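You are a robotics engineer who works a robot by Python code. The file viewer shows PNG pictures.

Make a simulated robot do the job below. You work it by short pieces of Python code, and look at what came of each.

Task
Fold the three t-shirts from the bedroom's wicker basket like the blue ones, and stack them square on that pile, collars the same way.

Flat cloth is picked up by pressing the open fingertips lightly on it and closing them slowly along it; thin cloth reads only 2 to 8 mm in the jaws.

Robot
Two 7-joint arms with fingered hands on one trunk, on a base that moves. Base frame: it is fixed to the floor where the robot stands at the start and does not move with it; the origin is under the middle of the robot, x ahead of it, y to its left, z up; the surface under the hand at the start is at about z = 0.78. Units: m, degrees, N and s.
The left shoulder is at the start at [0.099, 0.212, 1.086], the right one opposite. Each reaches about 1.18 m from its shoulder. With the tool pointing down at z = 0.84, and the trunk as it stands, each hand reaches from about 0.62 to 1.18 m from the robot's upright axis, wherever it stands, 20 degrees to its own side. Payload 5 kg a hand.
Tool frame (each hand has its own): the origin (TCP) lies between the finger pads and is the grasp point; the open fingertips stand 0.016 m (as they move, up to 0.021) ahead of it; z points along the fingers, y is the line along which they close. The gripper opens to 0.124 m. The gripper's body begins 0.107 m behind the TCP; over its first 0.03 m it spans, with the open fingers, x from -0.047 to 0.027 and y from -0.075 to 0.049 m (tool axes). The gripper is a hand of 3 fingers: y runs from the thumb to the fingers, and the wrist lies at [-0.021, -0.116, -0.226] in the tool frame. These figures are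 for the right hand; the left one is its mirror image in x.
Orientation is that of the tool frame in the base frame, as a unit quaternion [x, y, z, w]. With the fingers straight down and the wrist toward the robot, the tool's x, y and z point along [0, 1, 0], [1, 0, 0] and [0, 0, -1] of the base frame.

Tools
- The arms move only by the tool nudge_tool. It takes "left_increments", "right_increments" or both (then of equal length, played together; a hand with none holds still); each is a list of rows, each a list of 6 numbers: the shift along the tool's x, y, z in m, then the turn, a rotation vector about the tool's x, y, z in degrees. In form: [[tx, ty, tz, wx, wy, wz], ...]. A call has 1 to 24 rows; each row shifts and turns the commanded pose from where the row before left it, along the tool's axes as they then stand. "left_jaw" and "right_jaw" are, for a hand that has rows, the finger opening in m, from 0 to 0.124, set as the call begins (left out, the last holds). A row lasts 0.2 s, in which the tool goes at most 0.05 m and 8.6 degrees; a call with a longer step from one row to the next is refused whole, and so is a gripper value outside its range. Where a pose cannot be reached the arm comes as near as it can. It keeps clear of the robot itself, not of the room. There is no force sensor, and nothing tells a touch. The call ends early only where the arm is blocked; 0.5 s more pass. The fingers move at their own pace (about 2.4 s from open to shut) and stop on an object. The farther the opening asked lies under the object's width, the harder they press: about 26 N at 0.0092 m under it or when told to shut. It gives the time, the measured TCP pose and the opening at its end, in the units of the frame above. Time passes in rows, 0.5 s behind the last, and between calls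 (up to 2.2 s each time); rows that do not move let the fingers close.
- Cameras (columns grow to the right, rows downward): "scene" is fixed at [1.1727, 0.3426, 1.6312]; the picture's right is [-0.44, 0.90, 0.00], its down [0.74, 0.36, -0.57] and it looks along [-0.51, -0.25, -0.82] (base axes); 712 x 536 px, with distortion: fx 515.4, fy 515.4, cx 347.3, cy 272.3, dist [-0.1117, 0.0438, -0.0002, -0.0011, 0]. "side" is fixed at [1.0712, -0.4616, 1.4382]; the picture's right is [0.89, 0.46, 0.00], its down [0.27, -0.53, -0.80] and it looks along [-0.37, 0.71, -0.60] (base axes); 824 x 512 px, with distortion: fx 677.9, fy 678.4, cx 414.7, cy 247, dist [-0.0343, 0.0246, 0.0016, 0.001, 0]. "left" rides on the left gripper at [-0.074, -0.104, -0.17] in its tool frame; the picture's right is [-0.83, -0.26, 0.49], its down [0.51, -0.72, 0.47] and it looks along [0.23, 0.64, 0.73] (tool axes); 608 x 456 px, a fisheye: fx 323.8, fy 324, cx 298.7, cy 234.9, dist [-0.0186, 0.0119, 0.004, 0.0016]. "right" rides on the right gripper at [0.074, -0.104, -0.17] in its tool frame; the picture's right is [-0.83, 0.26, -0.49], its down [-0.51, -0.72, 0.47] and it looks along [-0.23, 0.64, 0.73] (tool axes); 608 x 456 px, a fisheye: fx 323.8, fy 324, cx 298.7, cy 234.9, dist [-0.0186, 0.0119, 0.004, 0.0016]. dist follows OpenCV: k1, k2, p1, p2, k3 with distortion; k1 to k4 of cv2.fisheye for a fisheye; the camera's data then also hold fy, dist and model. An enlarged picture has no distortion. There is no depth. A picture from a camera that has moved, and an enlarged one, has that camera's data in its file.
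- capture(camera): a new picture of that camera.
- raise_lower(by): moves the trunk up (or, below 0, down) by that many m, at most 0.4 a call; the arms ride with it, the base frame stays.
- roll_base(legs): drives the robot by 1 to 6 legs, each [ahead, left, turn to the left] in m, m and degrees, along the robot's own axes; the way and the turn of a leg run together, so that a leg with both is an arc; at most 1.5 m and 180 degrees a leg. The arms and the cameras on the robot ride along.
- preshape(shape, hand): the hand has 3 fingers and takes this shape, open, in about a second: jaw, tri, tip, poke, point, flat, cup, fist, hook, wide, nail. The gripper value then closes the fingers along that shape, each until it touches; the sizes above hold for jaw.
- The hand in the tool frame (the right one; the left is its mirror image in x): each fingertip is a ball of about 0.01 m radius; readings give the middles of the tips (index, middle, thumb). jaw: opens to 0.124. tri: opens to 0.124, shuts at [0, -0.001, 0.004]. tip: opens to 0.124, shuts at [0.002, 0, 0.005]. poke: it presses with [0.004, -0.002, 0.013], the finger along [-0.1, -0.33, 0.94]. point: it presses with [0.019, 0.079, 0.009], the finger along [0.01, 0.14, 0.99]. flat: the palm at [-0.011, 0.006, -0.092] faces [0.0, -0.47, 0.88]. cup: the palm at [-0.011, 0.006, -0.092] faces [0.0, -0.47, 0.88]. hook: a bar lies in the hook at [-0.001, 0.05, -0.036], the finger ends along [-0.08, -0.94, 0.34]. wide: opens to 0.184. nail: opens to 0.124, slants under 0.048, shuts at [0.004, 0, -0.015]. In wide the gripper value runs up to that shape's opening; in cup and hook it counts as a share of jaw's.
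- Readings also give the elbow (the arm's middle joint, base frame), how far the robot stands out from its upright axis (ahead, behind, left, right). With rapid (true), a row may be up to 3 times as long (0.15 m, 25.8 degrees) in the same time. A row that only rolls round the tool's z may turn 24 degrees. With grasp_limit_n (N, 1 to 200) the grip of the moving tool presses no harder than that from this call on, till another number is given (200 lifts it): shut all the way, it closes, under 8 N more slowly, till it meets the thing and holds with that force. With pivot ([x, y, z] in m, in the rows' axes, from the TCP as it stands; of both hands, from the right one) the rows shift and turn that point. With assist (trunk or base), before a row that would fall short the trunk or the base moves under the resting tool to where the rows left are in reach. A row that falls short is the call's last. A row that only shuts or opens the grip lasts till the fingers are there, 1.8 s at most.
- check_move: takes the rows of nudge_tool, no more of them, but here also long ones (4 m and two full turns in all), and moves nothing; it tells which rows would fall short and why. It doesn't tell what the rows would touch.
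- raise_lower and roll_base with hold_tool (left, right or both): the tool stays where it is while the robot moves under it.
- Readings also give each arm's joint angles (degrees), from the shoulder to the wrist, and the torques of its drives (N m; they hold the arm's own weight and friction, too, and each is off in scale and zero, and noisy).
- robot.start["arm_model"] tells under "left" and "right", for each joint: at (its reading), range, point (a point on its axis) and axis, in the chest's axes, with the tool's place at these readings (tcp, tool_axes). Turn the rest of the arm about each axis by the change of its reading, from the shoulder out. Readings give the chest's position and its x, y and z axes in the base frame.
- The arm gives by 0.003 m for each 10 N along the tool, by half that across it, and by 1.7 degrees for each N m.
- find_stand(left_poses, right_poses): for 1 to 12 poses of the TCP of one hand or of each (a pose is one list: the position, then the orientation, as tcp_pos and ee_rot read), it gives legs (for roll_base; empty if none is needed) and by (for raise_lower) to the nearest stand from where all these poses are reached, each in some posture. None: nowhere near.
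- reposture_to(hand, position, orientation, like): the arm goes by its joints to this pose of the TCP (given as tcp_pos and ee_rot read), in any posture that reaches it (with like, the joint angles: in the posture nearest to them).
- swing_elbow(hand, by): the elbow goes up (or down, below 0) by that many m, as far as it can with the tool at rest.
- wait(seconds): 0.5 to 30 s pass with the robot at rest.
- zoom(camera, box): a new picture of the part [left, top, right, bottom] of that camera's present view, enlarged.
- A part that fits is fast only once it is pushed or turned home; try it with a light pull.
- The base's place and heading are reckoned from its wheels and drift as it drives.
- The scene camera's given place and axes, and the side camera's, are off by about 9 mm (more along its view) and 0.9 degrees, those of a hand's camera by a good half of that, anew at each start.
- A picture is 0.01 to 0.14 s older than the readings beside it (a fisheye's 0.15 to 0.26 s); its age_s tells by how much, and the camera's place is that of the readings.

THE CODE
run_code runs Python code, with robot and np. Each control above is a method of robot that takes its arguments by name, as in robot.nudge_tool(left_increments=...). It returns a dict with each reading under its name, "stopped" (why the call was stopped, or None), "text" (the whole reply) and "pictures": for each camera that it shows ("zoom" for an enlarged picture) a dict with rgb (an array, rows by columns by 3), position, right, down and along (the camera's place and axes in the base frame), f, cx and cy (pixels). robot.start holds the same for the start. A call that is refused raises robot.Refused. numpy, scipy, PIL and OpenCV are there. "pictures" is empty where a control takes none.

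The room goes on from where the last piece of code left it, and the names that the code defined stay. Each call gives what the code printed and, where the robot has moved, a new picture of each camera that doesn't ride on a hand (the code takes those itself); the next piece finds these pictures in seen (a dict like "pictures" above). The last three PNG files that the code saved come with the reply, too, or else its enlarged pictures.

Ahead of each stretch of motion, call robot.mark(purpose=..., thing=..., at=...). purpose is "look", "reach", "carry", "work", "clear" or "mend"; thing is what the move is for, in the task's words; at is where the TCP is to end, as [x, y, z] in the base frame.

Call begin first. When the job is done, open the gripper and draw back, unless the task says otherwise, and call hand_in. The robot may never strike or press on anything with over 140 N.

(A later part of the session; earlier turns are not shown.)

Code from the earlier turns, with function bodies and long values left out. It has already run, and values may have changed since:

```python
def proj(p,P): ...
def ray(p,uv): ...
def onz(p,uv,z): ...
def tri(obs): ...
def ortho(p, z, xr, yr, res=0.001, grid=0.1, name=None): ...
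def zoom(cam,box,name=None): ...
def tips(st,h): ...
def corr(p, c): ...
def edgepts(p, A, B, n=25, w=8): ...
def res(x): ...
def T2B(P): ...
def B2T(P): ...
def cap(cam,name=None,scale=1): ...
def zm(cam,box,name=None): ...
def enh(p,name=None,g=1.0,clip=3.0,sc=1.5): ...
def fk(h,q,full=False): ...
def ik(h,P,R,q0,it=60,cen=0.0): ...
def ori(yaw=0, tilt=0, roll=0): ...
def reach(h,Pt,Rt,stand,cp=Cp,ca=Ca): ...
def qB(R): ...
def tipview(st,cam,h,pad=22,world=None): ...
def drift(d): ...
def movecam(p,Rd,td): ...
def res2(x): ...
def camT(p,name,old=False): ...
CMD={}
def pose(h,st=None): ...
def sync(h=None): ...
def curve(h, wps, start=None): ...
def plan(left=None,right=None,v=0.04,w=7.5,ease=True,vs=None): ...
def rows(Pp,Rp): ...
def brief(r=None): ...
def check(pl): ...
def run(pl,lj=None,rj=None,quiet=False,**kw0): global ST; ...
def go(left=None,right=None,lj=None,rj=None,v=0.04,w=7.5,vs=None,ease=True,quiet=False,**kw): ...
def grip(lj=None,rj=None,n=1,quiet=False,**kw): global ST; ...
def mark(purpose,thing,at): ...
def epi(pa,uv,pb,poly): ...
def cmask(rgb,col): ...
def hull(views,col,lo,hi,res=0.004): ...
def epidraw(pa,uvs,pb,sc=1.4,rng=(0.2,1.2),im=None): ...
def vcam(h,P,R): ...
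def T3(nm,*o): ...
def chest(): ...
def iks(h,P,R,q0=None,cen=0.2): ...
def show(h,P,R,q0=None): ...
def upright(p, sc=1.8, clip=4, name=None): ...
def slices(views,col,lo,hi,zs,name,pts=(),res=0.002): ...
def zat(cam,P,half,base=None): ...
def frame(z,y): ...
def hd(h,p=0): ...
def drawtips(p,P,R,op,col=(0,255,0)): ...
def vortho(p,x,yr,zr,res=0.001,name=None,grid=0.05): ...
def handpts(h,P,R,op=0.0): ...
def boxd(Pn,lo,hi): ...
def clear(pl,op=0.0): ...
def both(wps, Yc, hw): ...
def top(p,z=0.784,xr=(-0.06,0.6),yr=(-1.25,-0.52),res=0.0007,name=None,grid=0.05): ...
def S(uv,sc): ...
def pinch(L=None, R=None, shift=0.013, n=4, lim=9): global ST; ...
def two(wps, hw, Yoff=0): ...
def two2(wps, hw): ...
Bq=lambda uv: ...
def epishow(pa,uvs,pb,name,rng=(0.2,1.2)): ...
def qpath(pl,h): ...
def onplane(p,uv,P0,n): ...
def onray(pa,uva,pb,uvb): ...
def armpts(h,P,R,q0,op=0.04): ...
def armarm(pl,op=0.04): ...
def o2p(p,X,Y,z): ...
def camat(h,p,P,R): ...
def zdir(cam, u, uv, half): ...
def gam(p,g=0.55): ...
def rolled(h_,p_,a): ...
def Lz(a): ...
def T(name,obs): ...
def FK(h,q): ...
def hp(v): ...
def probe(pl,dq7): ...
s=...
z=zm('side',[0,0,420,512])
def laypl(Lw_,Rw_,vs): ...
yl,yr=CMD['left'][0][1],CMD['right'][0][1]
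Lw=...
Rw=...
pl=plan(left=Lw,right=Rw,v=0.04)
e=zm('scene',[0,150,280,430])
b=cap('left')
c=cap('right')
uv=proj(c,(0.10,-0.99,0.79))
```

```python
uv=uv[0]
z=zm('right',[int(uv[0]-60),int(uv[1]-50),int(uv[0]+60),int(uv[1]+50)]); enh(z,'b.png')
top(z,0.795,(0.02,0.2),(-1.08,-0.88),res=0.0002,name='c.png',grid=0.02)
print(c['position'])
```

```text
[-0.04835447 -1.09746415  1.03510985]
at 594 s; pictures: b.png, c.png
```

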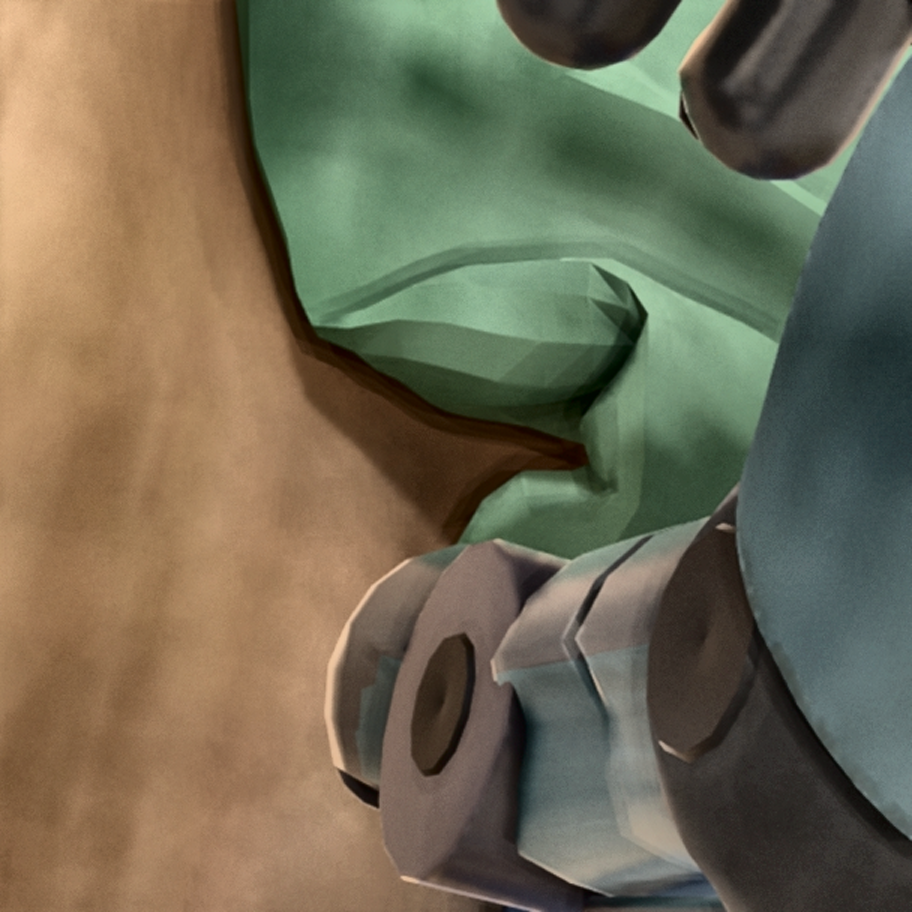

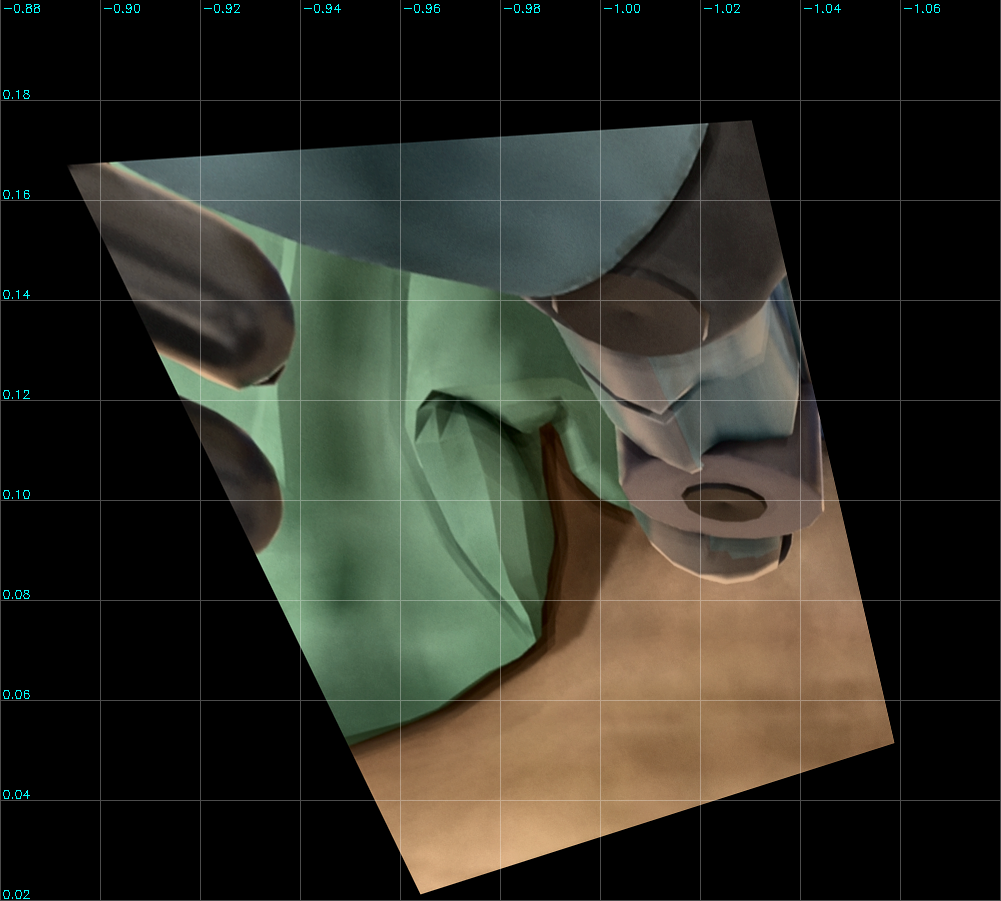

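```python
print(tri([(e,S((268,148),1.5)),(z,S((618,275),1.5))]))
print(tri([(e,S((335,143),1.5)),(z,S((312,328),1.5))]))
print(tri([(e,S((234,213),1.5)),(z,S((470,535),1.5))]))
print(tri([(e,S((264,195),1.5)),(z,S((600,470),1.5))]))
epishow(e,[S(u,1.5) for u in [(268,148),(335,143),(234,213),(264,195),(300,146),(240,262)]],z,'a.png',(1.2,1.4))
```

```text
(array([ 0.10588528, -0.98772191,  0.82536083]), [0.0128, 0.0128])
(array([ 0.07306057, -0.98389734,  0.78993573]), [0.0019, 0.0019])
(array([ 0.13121476, -1.0127315 ,  0.77668673]), [0.0248, 0.0248])
(array([ 0.12853261, -0.99620046,  0.79273515]), [0.0113, 0.0113])
at 594 s; pictures: a.png
```

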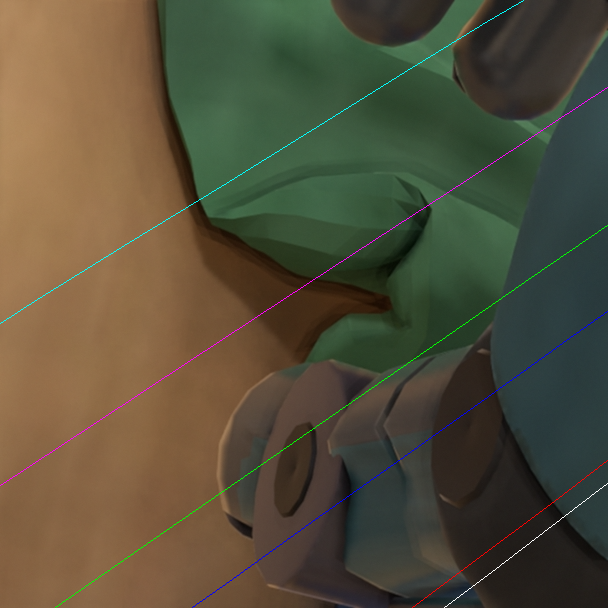

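```python
print(tri([(e,S((300,146),1.5)),(z,S((625,290),1.5))]))
pl=plan(left=[((0.481,-0.997,0.822),ori(-44,1,2)),((0.482,-1.0,0.7965),ori(-44,1,2))],right=[((0.078,-0.987,0.84),ori(86,0,-5)),((0.088,-0.981,0.799),ori(88,0,-4))],vs=[0.02,0.012])
clear(pl,0.05); r=check(pl)
if 'every row' in r['text']:
    mark('reach','green t-shirt: right sleeve and right hem corner',(0.088,-0.981,0.799))
    run(pl,rj=0.042)
    c=cap('right'); uc=upright(c,1.8,3,'a.png')
    b=cap('left'); ub=upright(b,1.5,3,'b.png')
```

```text
(array([ 0.1018719 , -0.97917153,  0.81979573]), [0.0015, 0.0015])
left clear: basket 0.210@8 table 0.001 pile 0.052 arm 0.170 ikerr 0.001 end q [106 -19 -76   9  81 -43 -22]
right clear: basket 0.253@8 table 0.003 pile 0.015 arm 0.147 ikerr 0.000 end q [ 51  52 -26 115  85 -78 -53]
hand-hand 0.202@8
check: every row is in reach
left fingertips at the last pose, as now bent (base frame): [[1.148, -0.47, 0.791], [1.161, -0.449, 0.792], [1.091, -0.427, 0.791]]
right fingertips at the last pose, as now bent (base frame): [[0.72, -0.486, 0.795], [0.743, -0.482, 0.797], [0.742, -0.553, 0.797]]
t=595.9 stop=None
 left p=[ 0.4778 -1.0024  0.7973] err=[-4.2 -2.4  0.8] 0.3deg open=0.0477 q=[106 -15 -77  18  77 -45 -14] el=[ 0.02 -0.69  1.1 ]
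 right p=[ 0.0861 -0.9833  0.8003] err=[-1.9 -2.3  1.3] 0.6deg open=0.0423 q=[ 52  53 -26 116  85 -78 -52] el=[-0.28 -1.33  0.93]
at 596 s; pictures: scene, side, a.png, b.png
```

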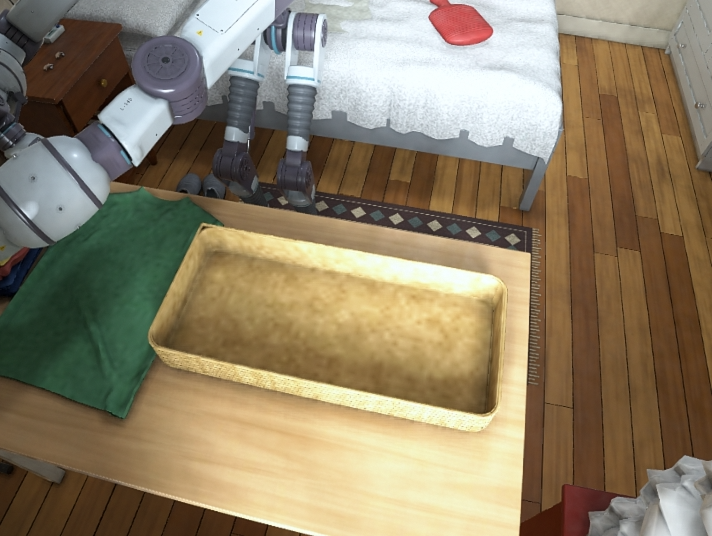

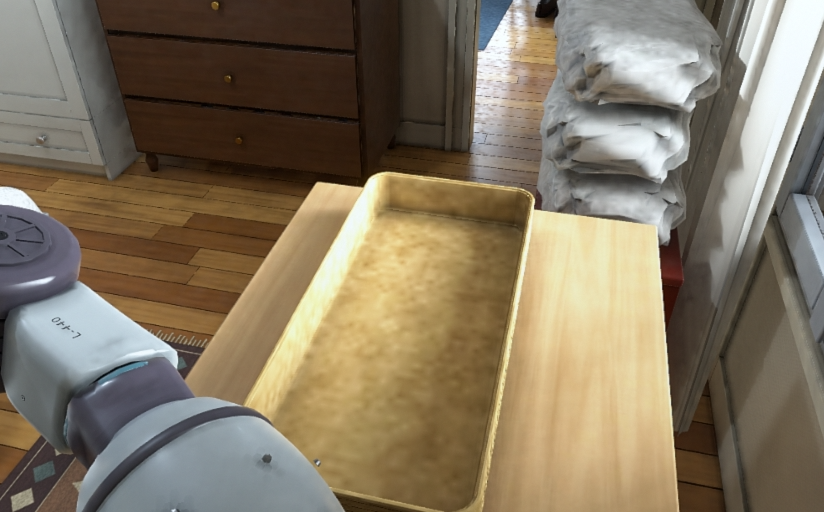

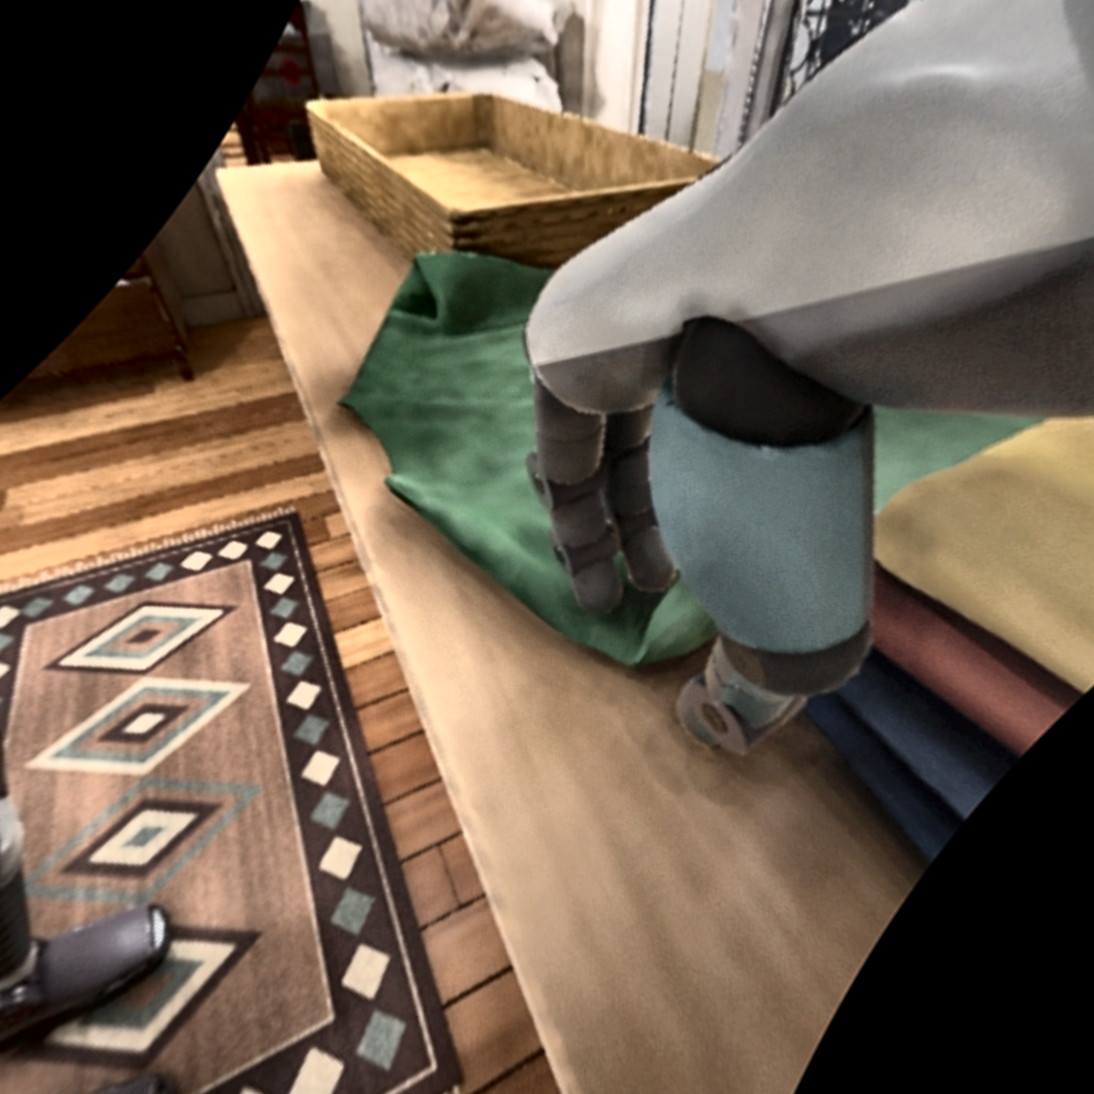

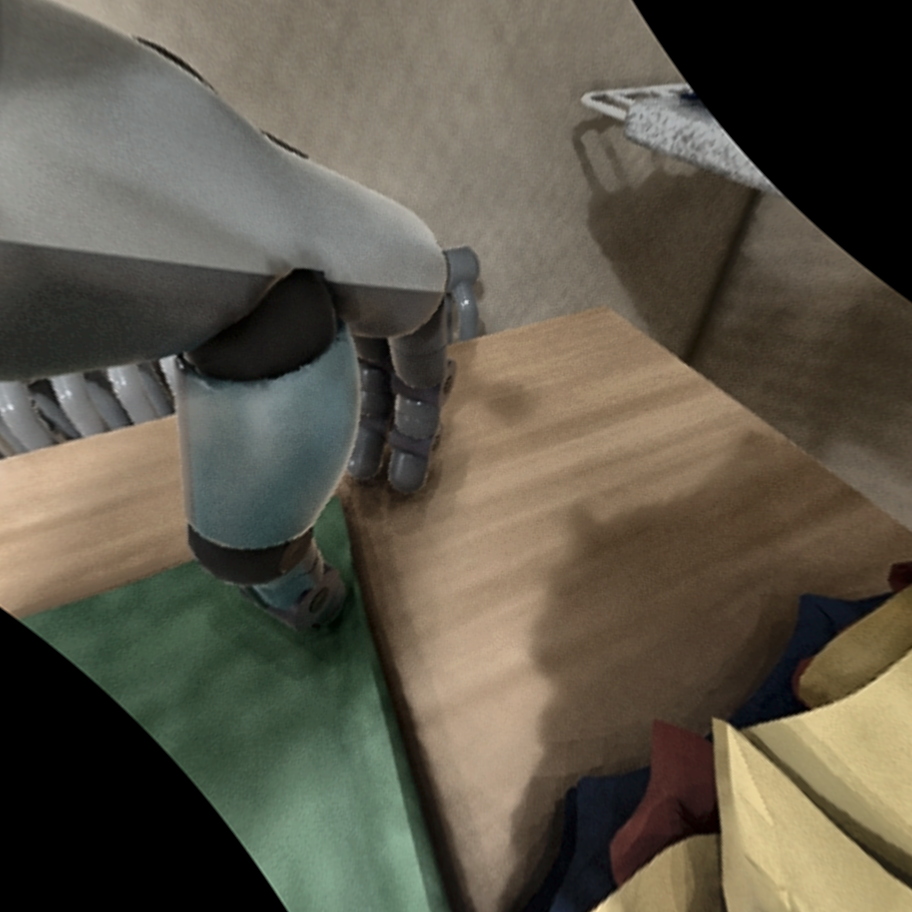

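```python
pinch(L=-0.011,R=0.003,n=4,lim=9)
c=cap('right'); uc=upright(c,1.5,3,'a.png')
b=cap('left'); ub=upright(b,1.5,3,'b.png')
print(CMD['left'][0],CMD['right'][0])
Lw=[((0.476,-0.978,0.838),ori(-55,0,7)),((0.479,-0.921,0.86),ori(-72,0,13))]
Rw=[((0.084,-0.958,0.85),ori(89,0,-1)),((0.082,-0.895,0.878),ori(90,0,5))]
pl=plan(left=Lw,right=Rw,v=0.02); clear(pl); armarm(pl,0)
```

```text
t=597.5 stop=None
 left p=[ 0.4732 -0.9936  0.7985] err=[-0.9 -1.2  2. ] 0.2deg open=0.0041 q=[105 -10 -79  28  74 -45  -8] el=[ 0.03 -0.66  1.08]
 right p=[ 0.0859 -0.9781  0.8024] err=[-2.2 -0.1  3.4] 0.5deg open=0.0030 q=[ 52  52 -26 116  84 -78 -51] el=[-0.28 -1.33  0.93]
[ 0.47409192 -0.99235394  0.7965    ] [ 0.0881047  -0.97800183  0.799     ]
left clear: basket 0.183@8 table 0.001 pile 0.053 arm 0.154 ikerr 0.000 end q [107   0 -75  40  83 -53 -42]
right clear: basket 0.192@8 table 0.003 pile 0.013 arm 0.144 ikerr 0.000 end q [ 66  44 -32 115  89 -90 -37]
hand-hand 0.180@8
arm-arm [0.145 0.144 0.141 0.139 0.136 0.136 0.134 0.133 0.132]
at 599 s; pictures: scene, side, a.png, b.png
```

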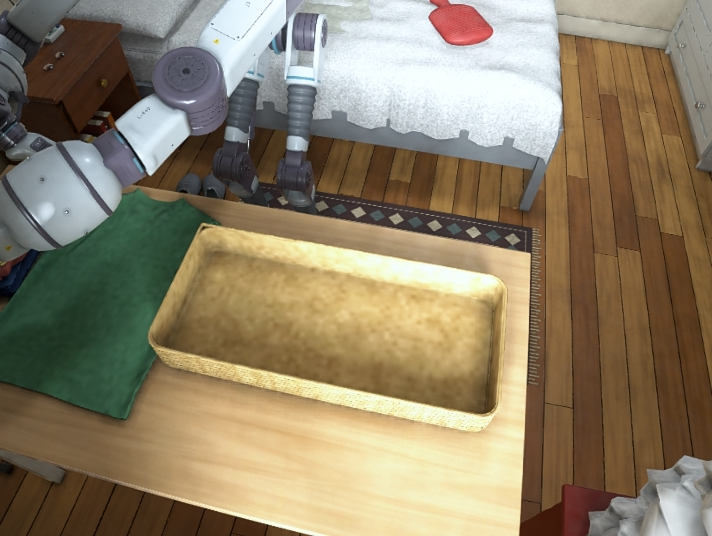

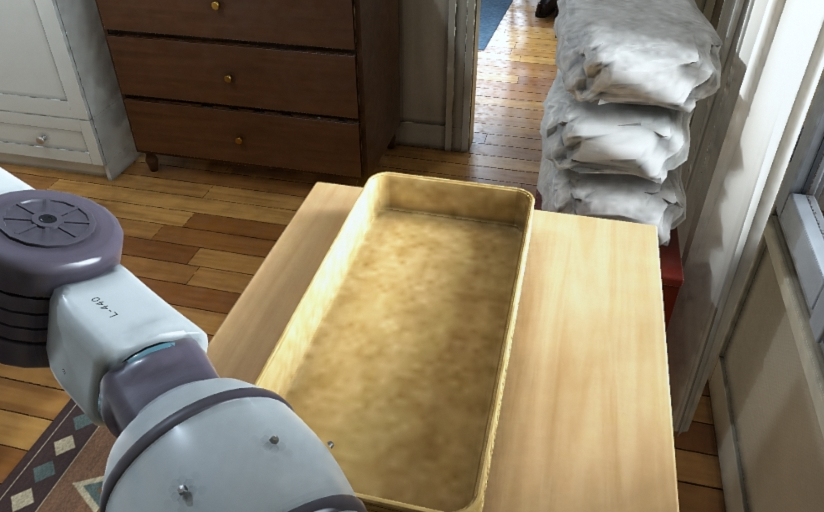

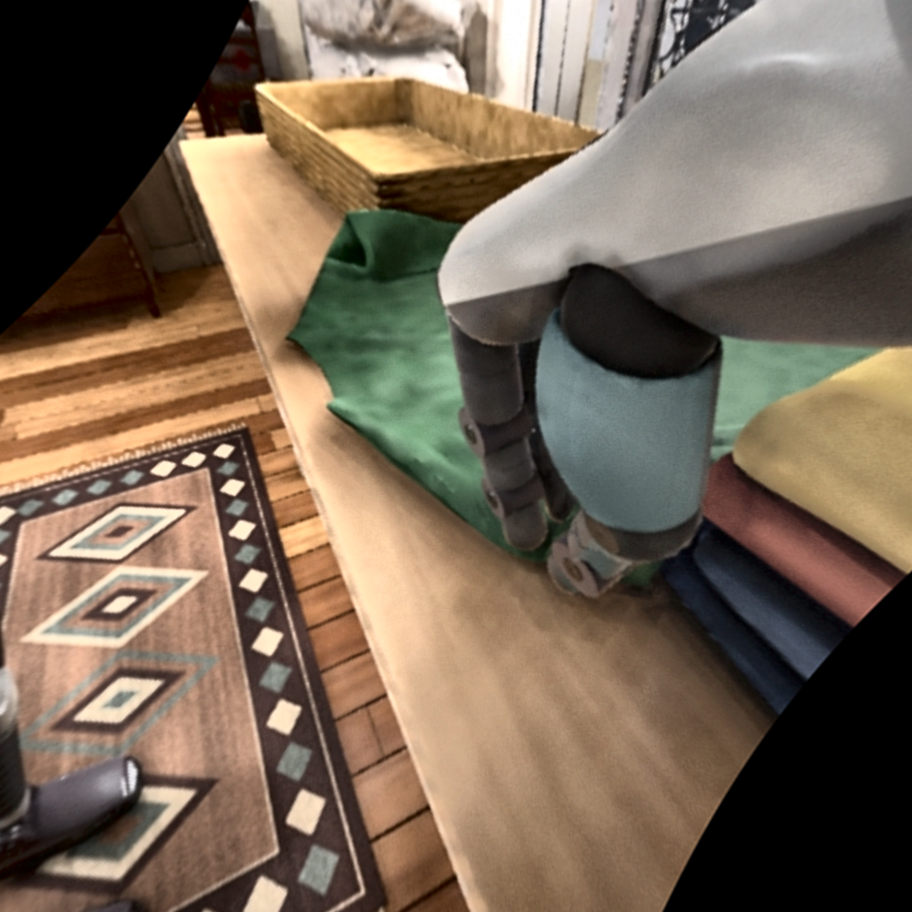

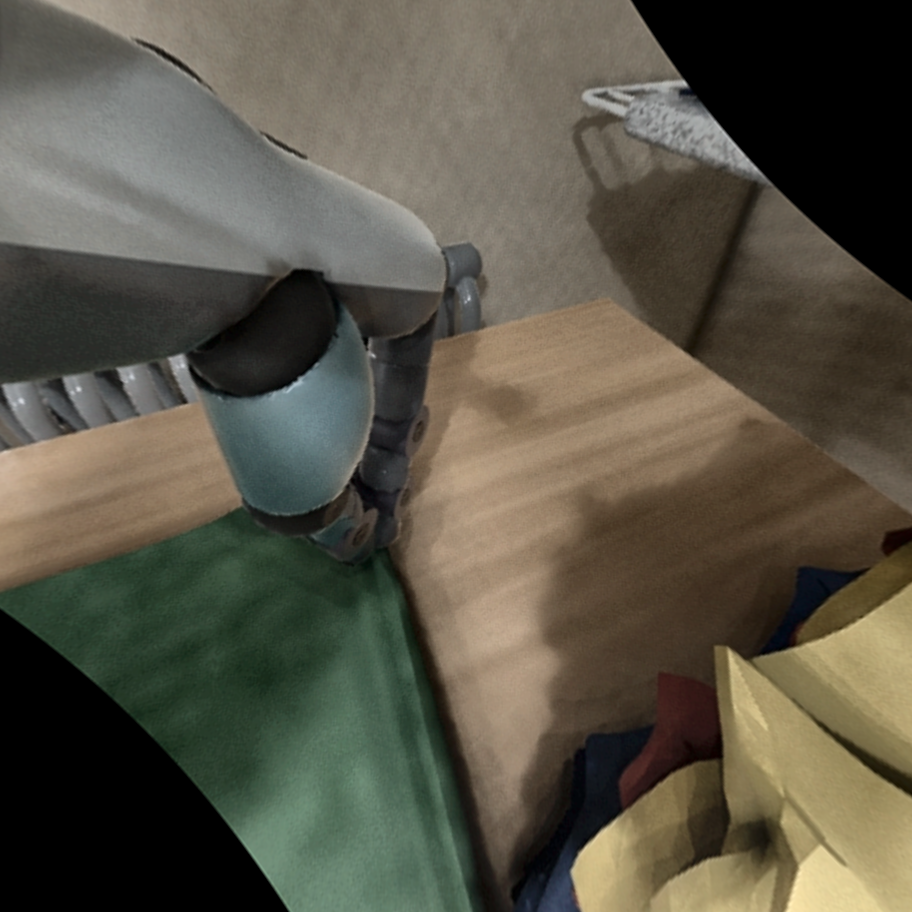

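```python
Lw=[((0.476,-0.978,0.838),ori(-55,0,7)),((0.479,-0.923,0.86),ori(-72,0,13)),((0.481,-0.879,0.842),ori(-84,0,17)),((0.482,-0.861,0.809),ori(-90,0,19))]
Rw=[((0.085,-0.959,0.846),ori(89,0,-1)),((0.084,-0.900,0.872),ori(90,0,4)),((0.084,-0.850,0.853),ori(90,0,9)),((0.084,-0.828,0.816),ori(90,0,12))]
pl=plan(left=Lw,right=Rw,v=0.019); clear(pl); armarm(pl,0); r=check(pl)
if 'every row' in r['text']:
    mark('work','green t-shirt: fold the right third over',(0.084,-0.828,0.816))
    run(pl)
    e=zm('scene',[0,150,280,430]); top(e,0.79,(-0.06,0.6),(-1.2,-0.5),res=0.0007,name='a.png')
    c=cap('right'); uc=upright(c,1.5,3,'b.png'); top(c,0.79,(-0.02,0.5),(-1.08,-0.62),res=0.0005,name='c.png')
```

```text
left clear: basket 0.105@13 table 0.001 pile 0.053 arm 0.115 ikerr 0.000 end q [102   4 -70  40  91 -55 -73]
right clear: basket 0.117@13 table 0.003 pile 0.013 arm 0.102 ikerr 0.000 end q [ 66  36 -38 108  85 -90 -34]
hand-hand 0.180@8
arm-arm [0.145 0.144 0.142 0.14  0.139 0.139 0.138 0.137 0.134 0.131 0.129 0.127
 0.125 0.125]
check: every row is in reach
left fingertips at the last pose, as now bent (base frame): [[1.085, -0.313, 0.801], [1.107, -0.312, 0.808], [1.09, -0.303, 0.804]]
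right fingertips at the last pose, as now bent (base frame): [[0.686, -0.37, 0.814], [0.709, -0.366, 0.809], [0.697, -0.379, 0.813]]
t=602.2 stop=None
 left p=[ 0.4799 -0.8629  0.8082] err=[-2.1 -1.9 -0.8] 0.4deg open=0.0001 q=[103   5 -73  40  94 -54 -73] el=[ 0.04 -0.53  1.07]
 right p=[ 0.0824 -0.8295  0.8184] err=[-1.6 -1.5  2.4] 0.6deg open=0.0000 q=[ 66  36 -38 109  85 -90 -34] el=[-0.16 -1.22  0.89]
at 602 s; pictures: scene, side, a.png, b.png, c.png
```

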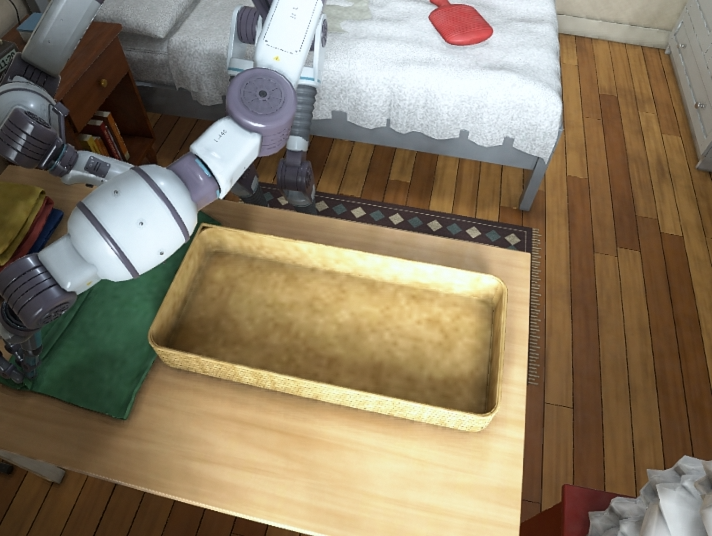

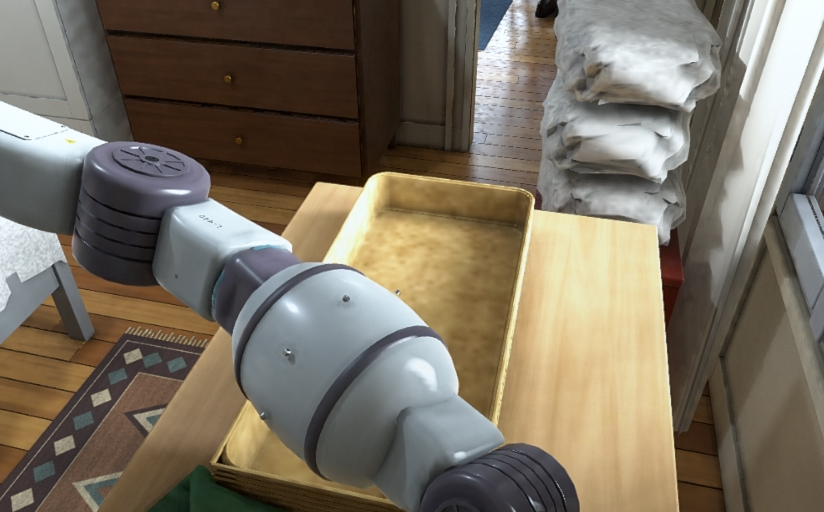

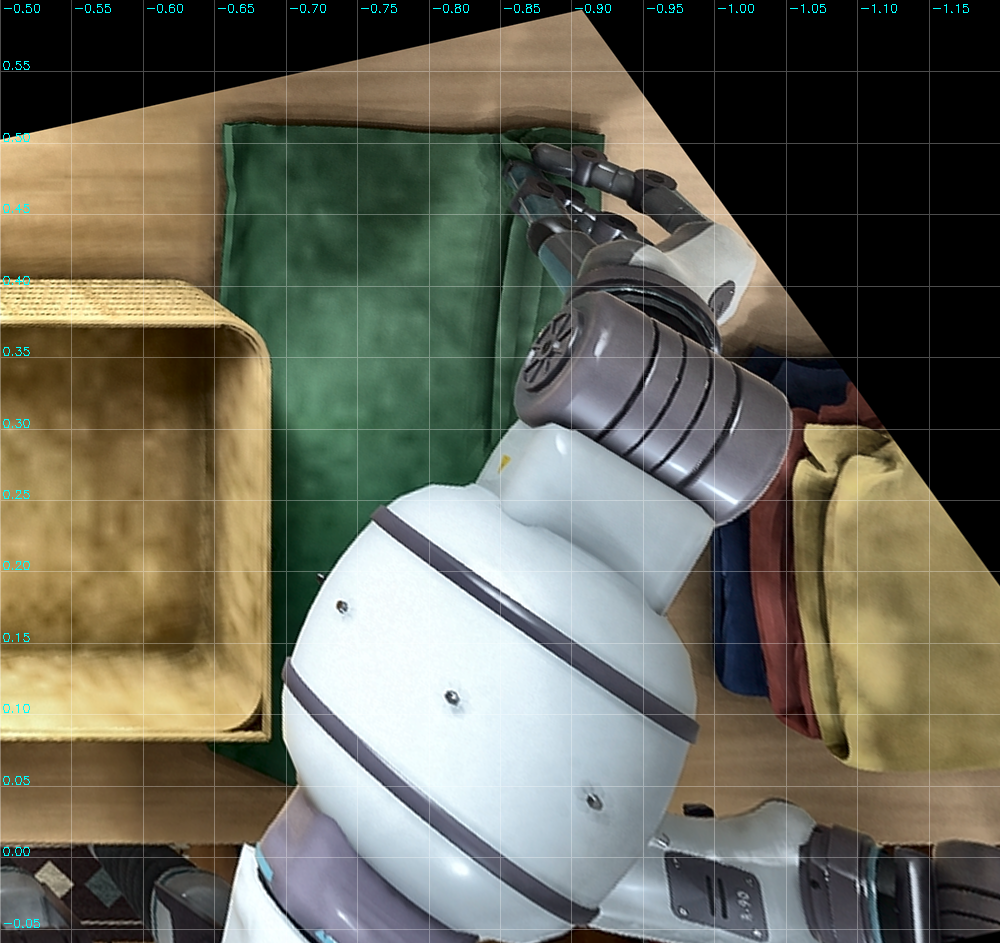

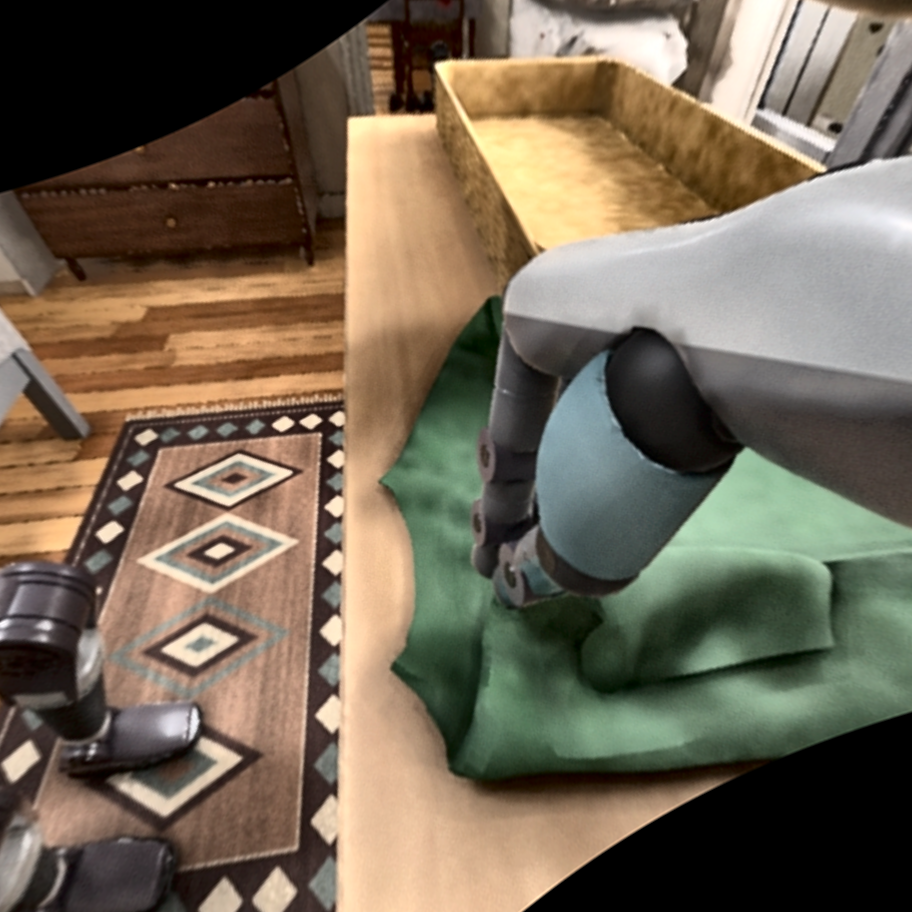

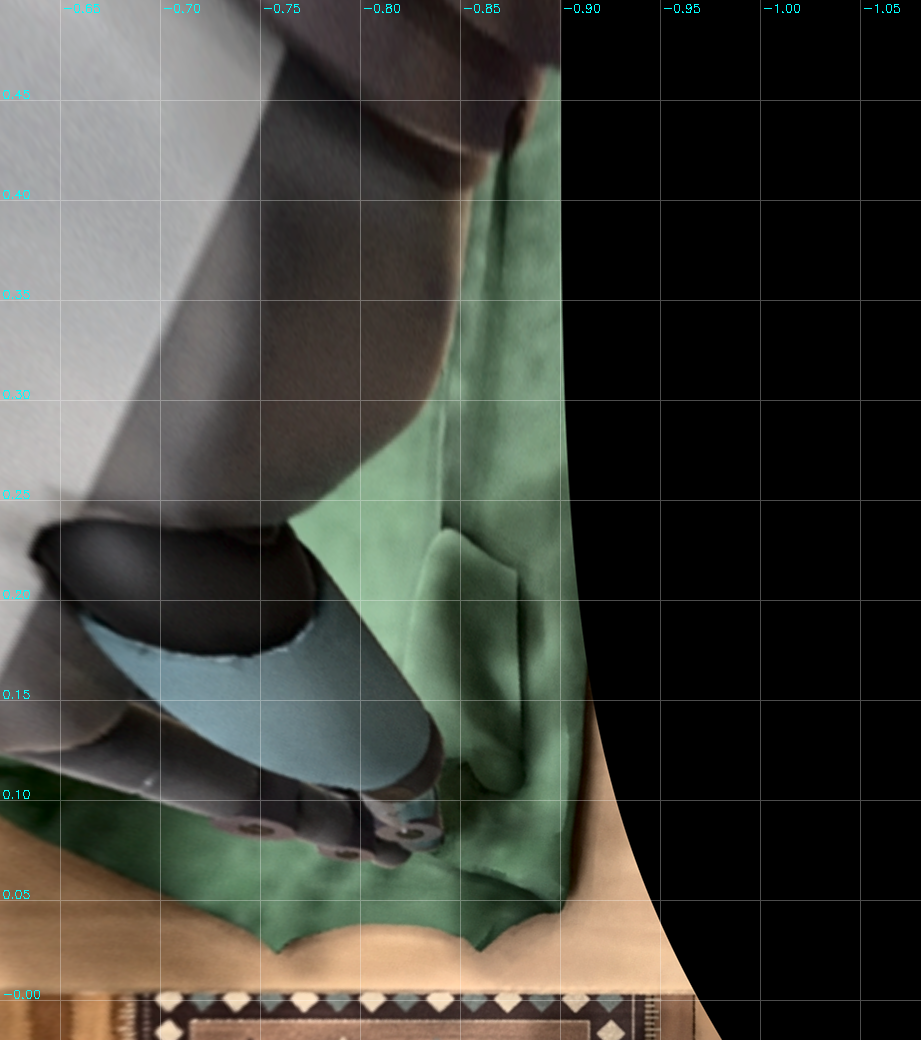

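```python
Lw=[((0.482,-0.850,0.811),ori(-90,0,19)),((0.484,-0.842,0.85),ori(-90,0,15)),((0.486,-0.76,0.868),ori(-90,0,8)),((0.484,-0.668,0.84),ori(-90,0,4))]
Rw=[((0.084,-0.817,0.819),ori(90,0,12)),((0.083,-0.810,0.858),ori(92,0,8)),((0.078,-0.765,0.882),ori(97,0,2)),((0.072,-0.715,0.885),ori(102,0,-2))]
pl=plan(left=Lw,right=Rw,vs=[0.003,0.016,0.03,0.03]); clear(pl,0.045); armarm(pl,0.045); r=check(pl)
if 'every row' in r['text']:
    mark('reach','green t-shirt: left sleeve and left hem corner',(0.08,-0.66,0.80))
    run(pl,lj=0.045,rj=0.042)
    e=zm('scene',[0,150,280,430]); top(e,0.79,(-0.06,0.6),(-1.2,-0.5),res=0.0007,name='a.png')
    c=cap('right'); uc=upright(c,1.8,3,'b.png')
    b=cap('left'); top(b,0.784,(0.38,0.58),(-0.85,-0.58),res=0.0003,name='c.png',grid=0.02)
```

```text
left clear: basket 0.067@14 table 0.011 pile 0.103 arm 0.115 ikerr 0.000 end q [108   7 -68  18 103 -77 -87]
right clear: basket 0.048@14 table 0.017 pile 0.067 arm 0.088 ikerr 0.000 end q [ 73  27 -44 115  78 -90 -35]
hand-hand 0.184@3
arm-arm [0.127 0.127 0.126 0.126 0.126 0.126 0.127 0.127 0.131 0.136 0.139 0.142
 0.142 0.133 0.126]
check: every row is in reach
left fingertips at the last pose, as now bent (base frame): [[1.04, -0.126, 0.834], [1.063, -0.124, 0.835], [1.046, -0.115, 0.835]]
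right fingertips at the last pose, as now bent (base frame): [[0.649, -0.264, 0.88], [0.671, -0.255, 0.881], [0.661, -0.271, 0.882]]
t=605.6 stop=None
 left p=[ 0.4825 -0.6691  0.8397] err=[-1.5 -1.1 -0.3] 0.5deg open=0.0418 q=[107   8 -65  21 101 -77 -86] el=[ 0.05 -0.5   1.11]
 right p=[ 0.0702 -0.7169  0.8859] err=[-1.8 -1.9  0.9] 0.4deg open=0.0414 q=[ 73  27 -44 116  78 -90 -35] el=[-0.1  -1.16  0.9 ]
at 606 s; pictures: scene, side, a.png, b.png, c.png
```

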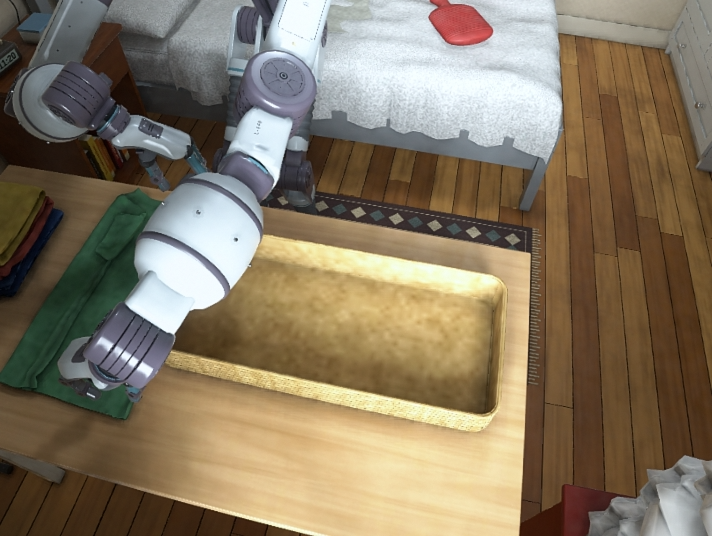

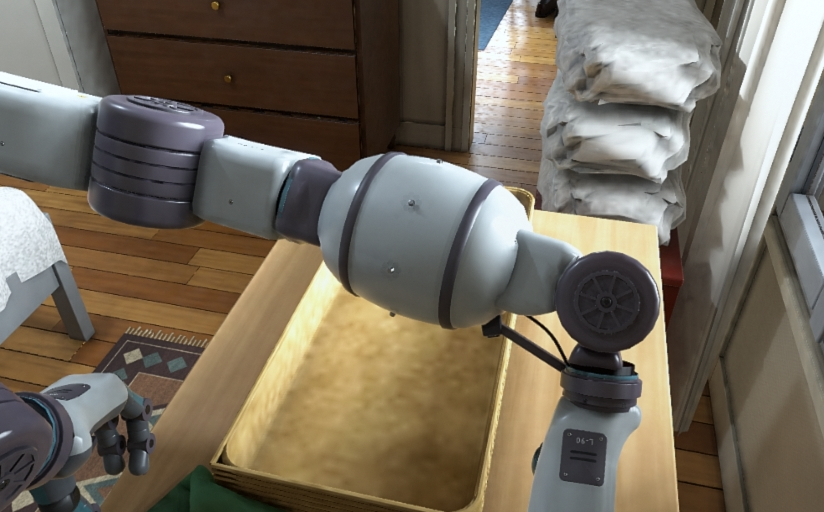

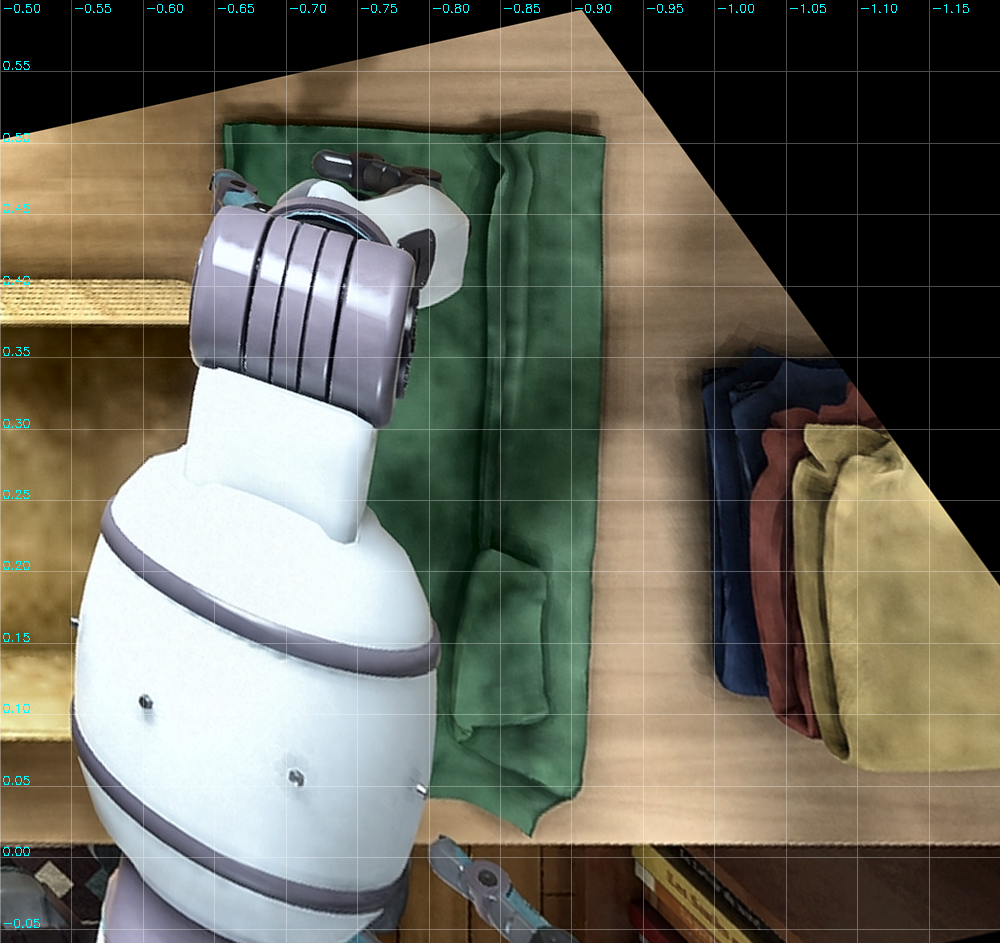

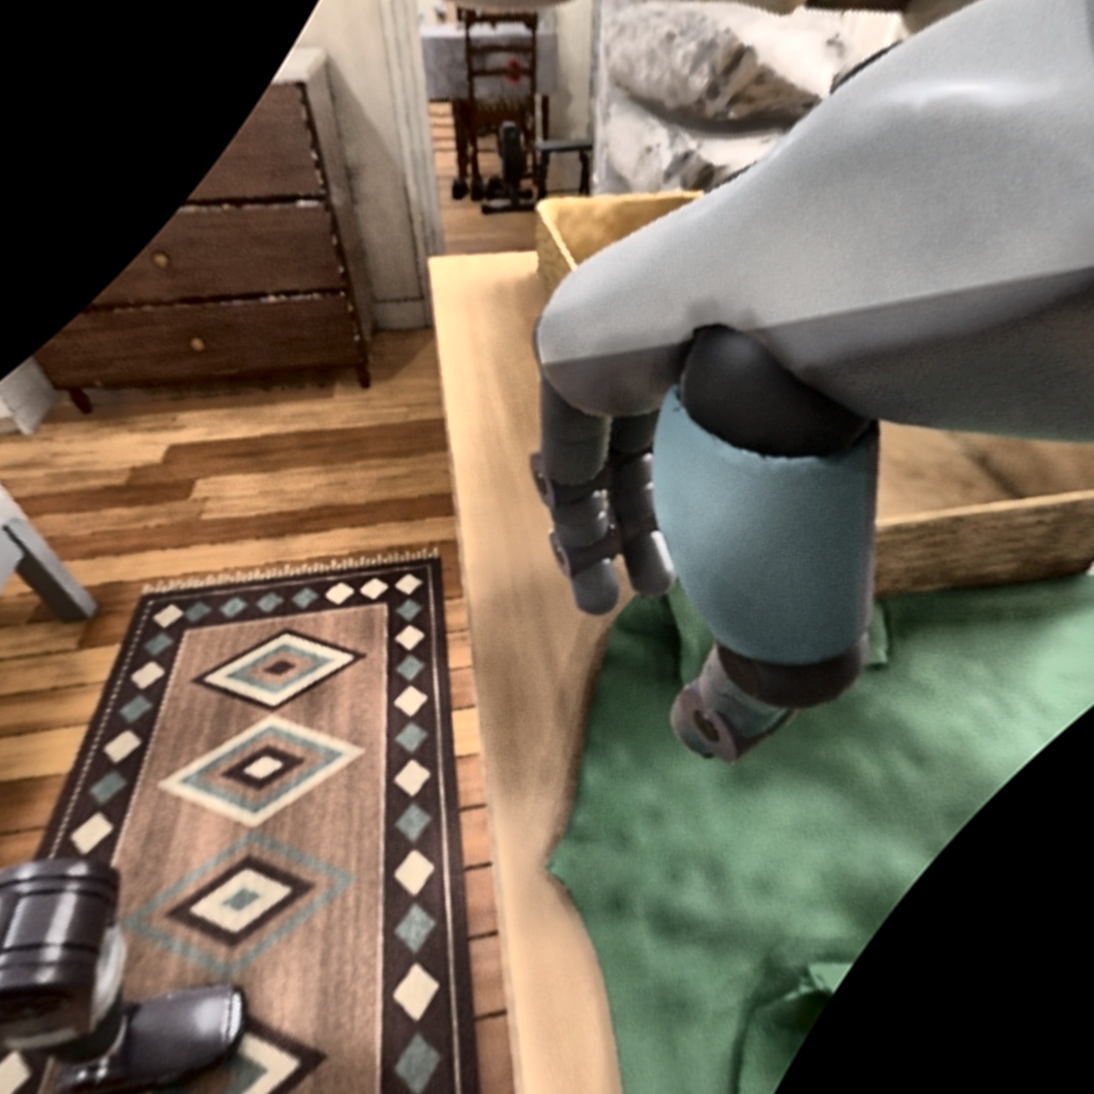

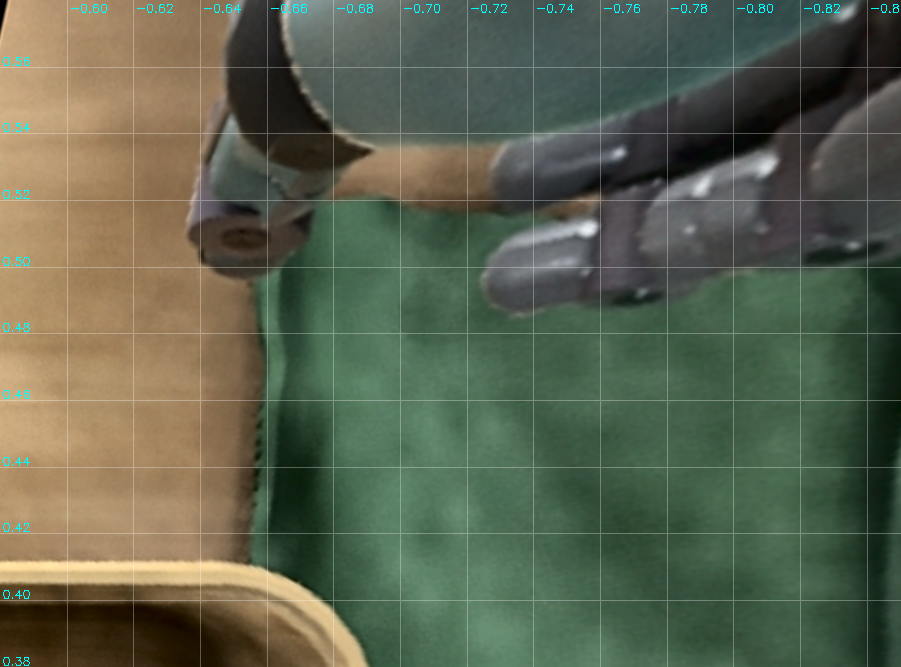

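```python
s=zm('side',[120,430,300,512]); enh(s,'a.png')
uv=proj(c,(0.10,-0.66,0.79))[0]
z=zm('right',[int(uv[0]-60),int(uv[1]-50),int(uv[0]+60),int(uv[1]+50)]); enh(z,'b.png')
top(c,0.792,(0.0,0.25),(-0.8,-0.56),res=0.0003,name='c.png',grid=0.02)
```

```text
at 606 s; pictures: a.png, b.png, c.png
```

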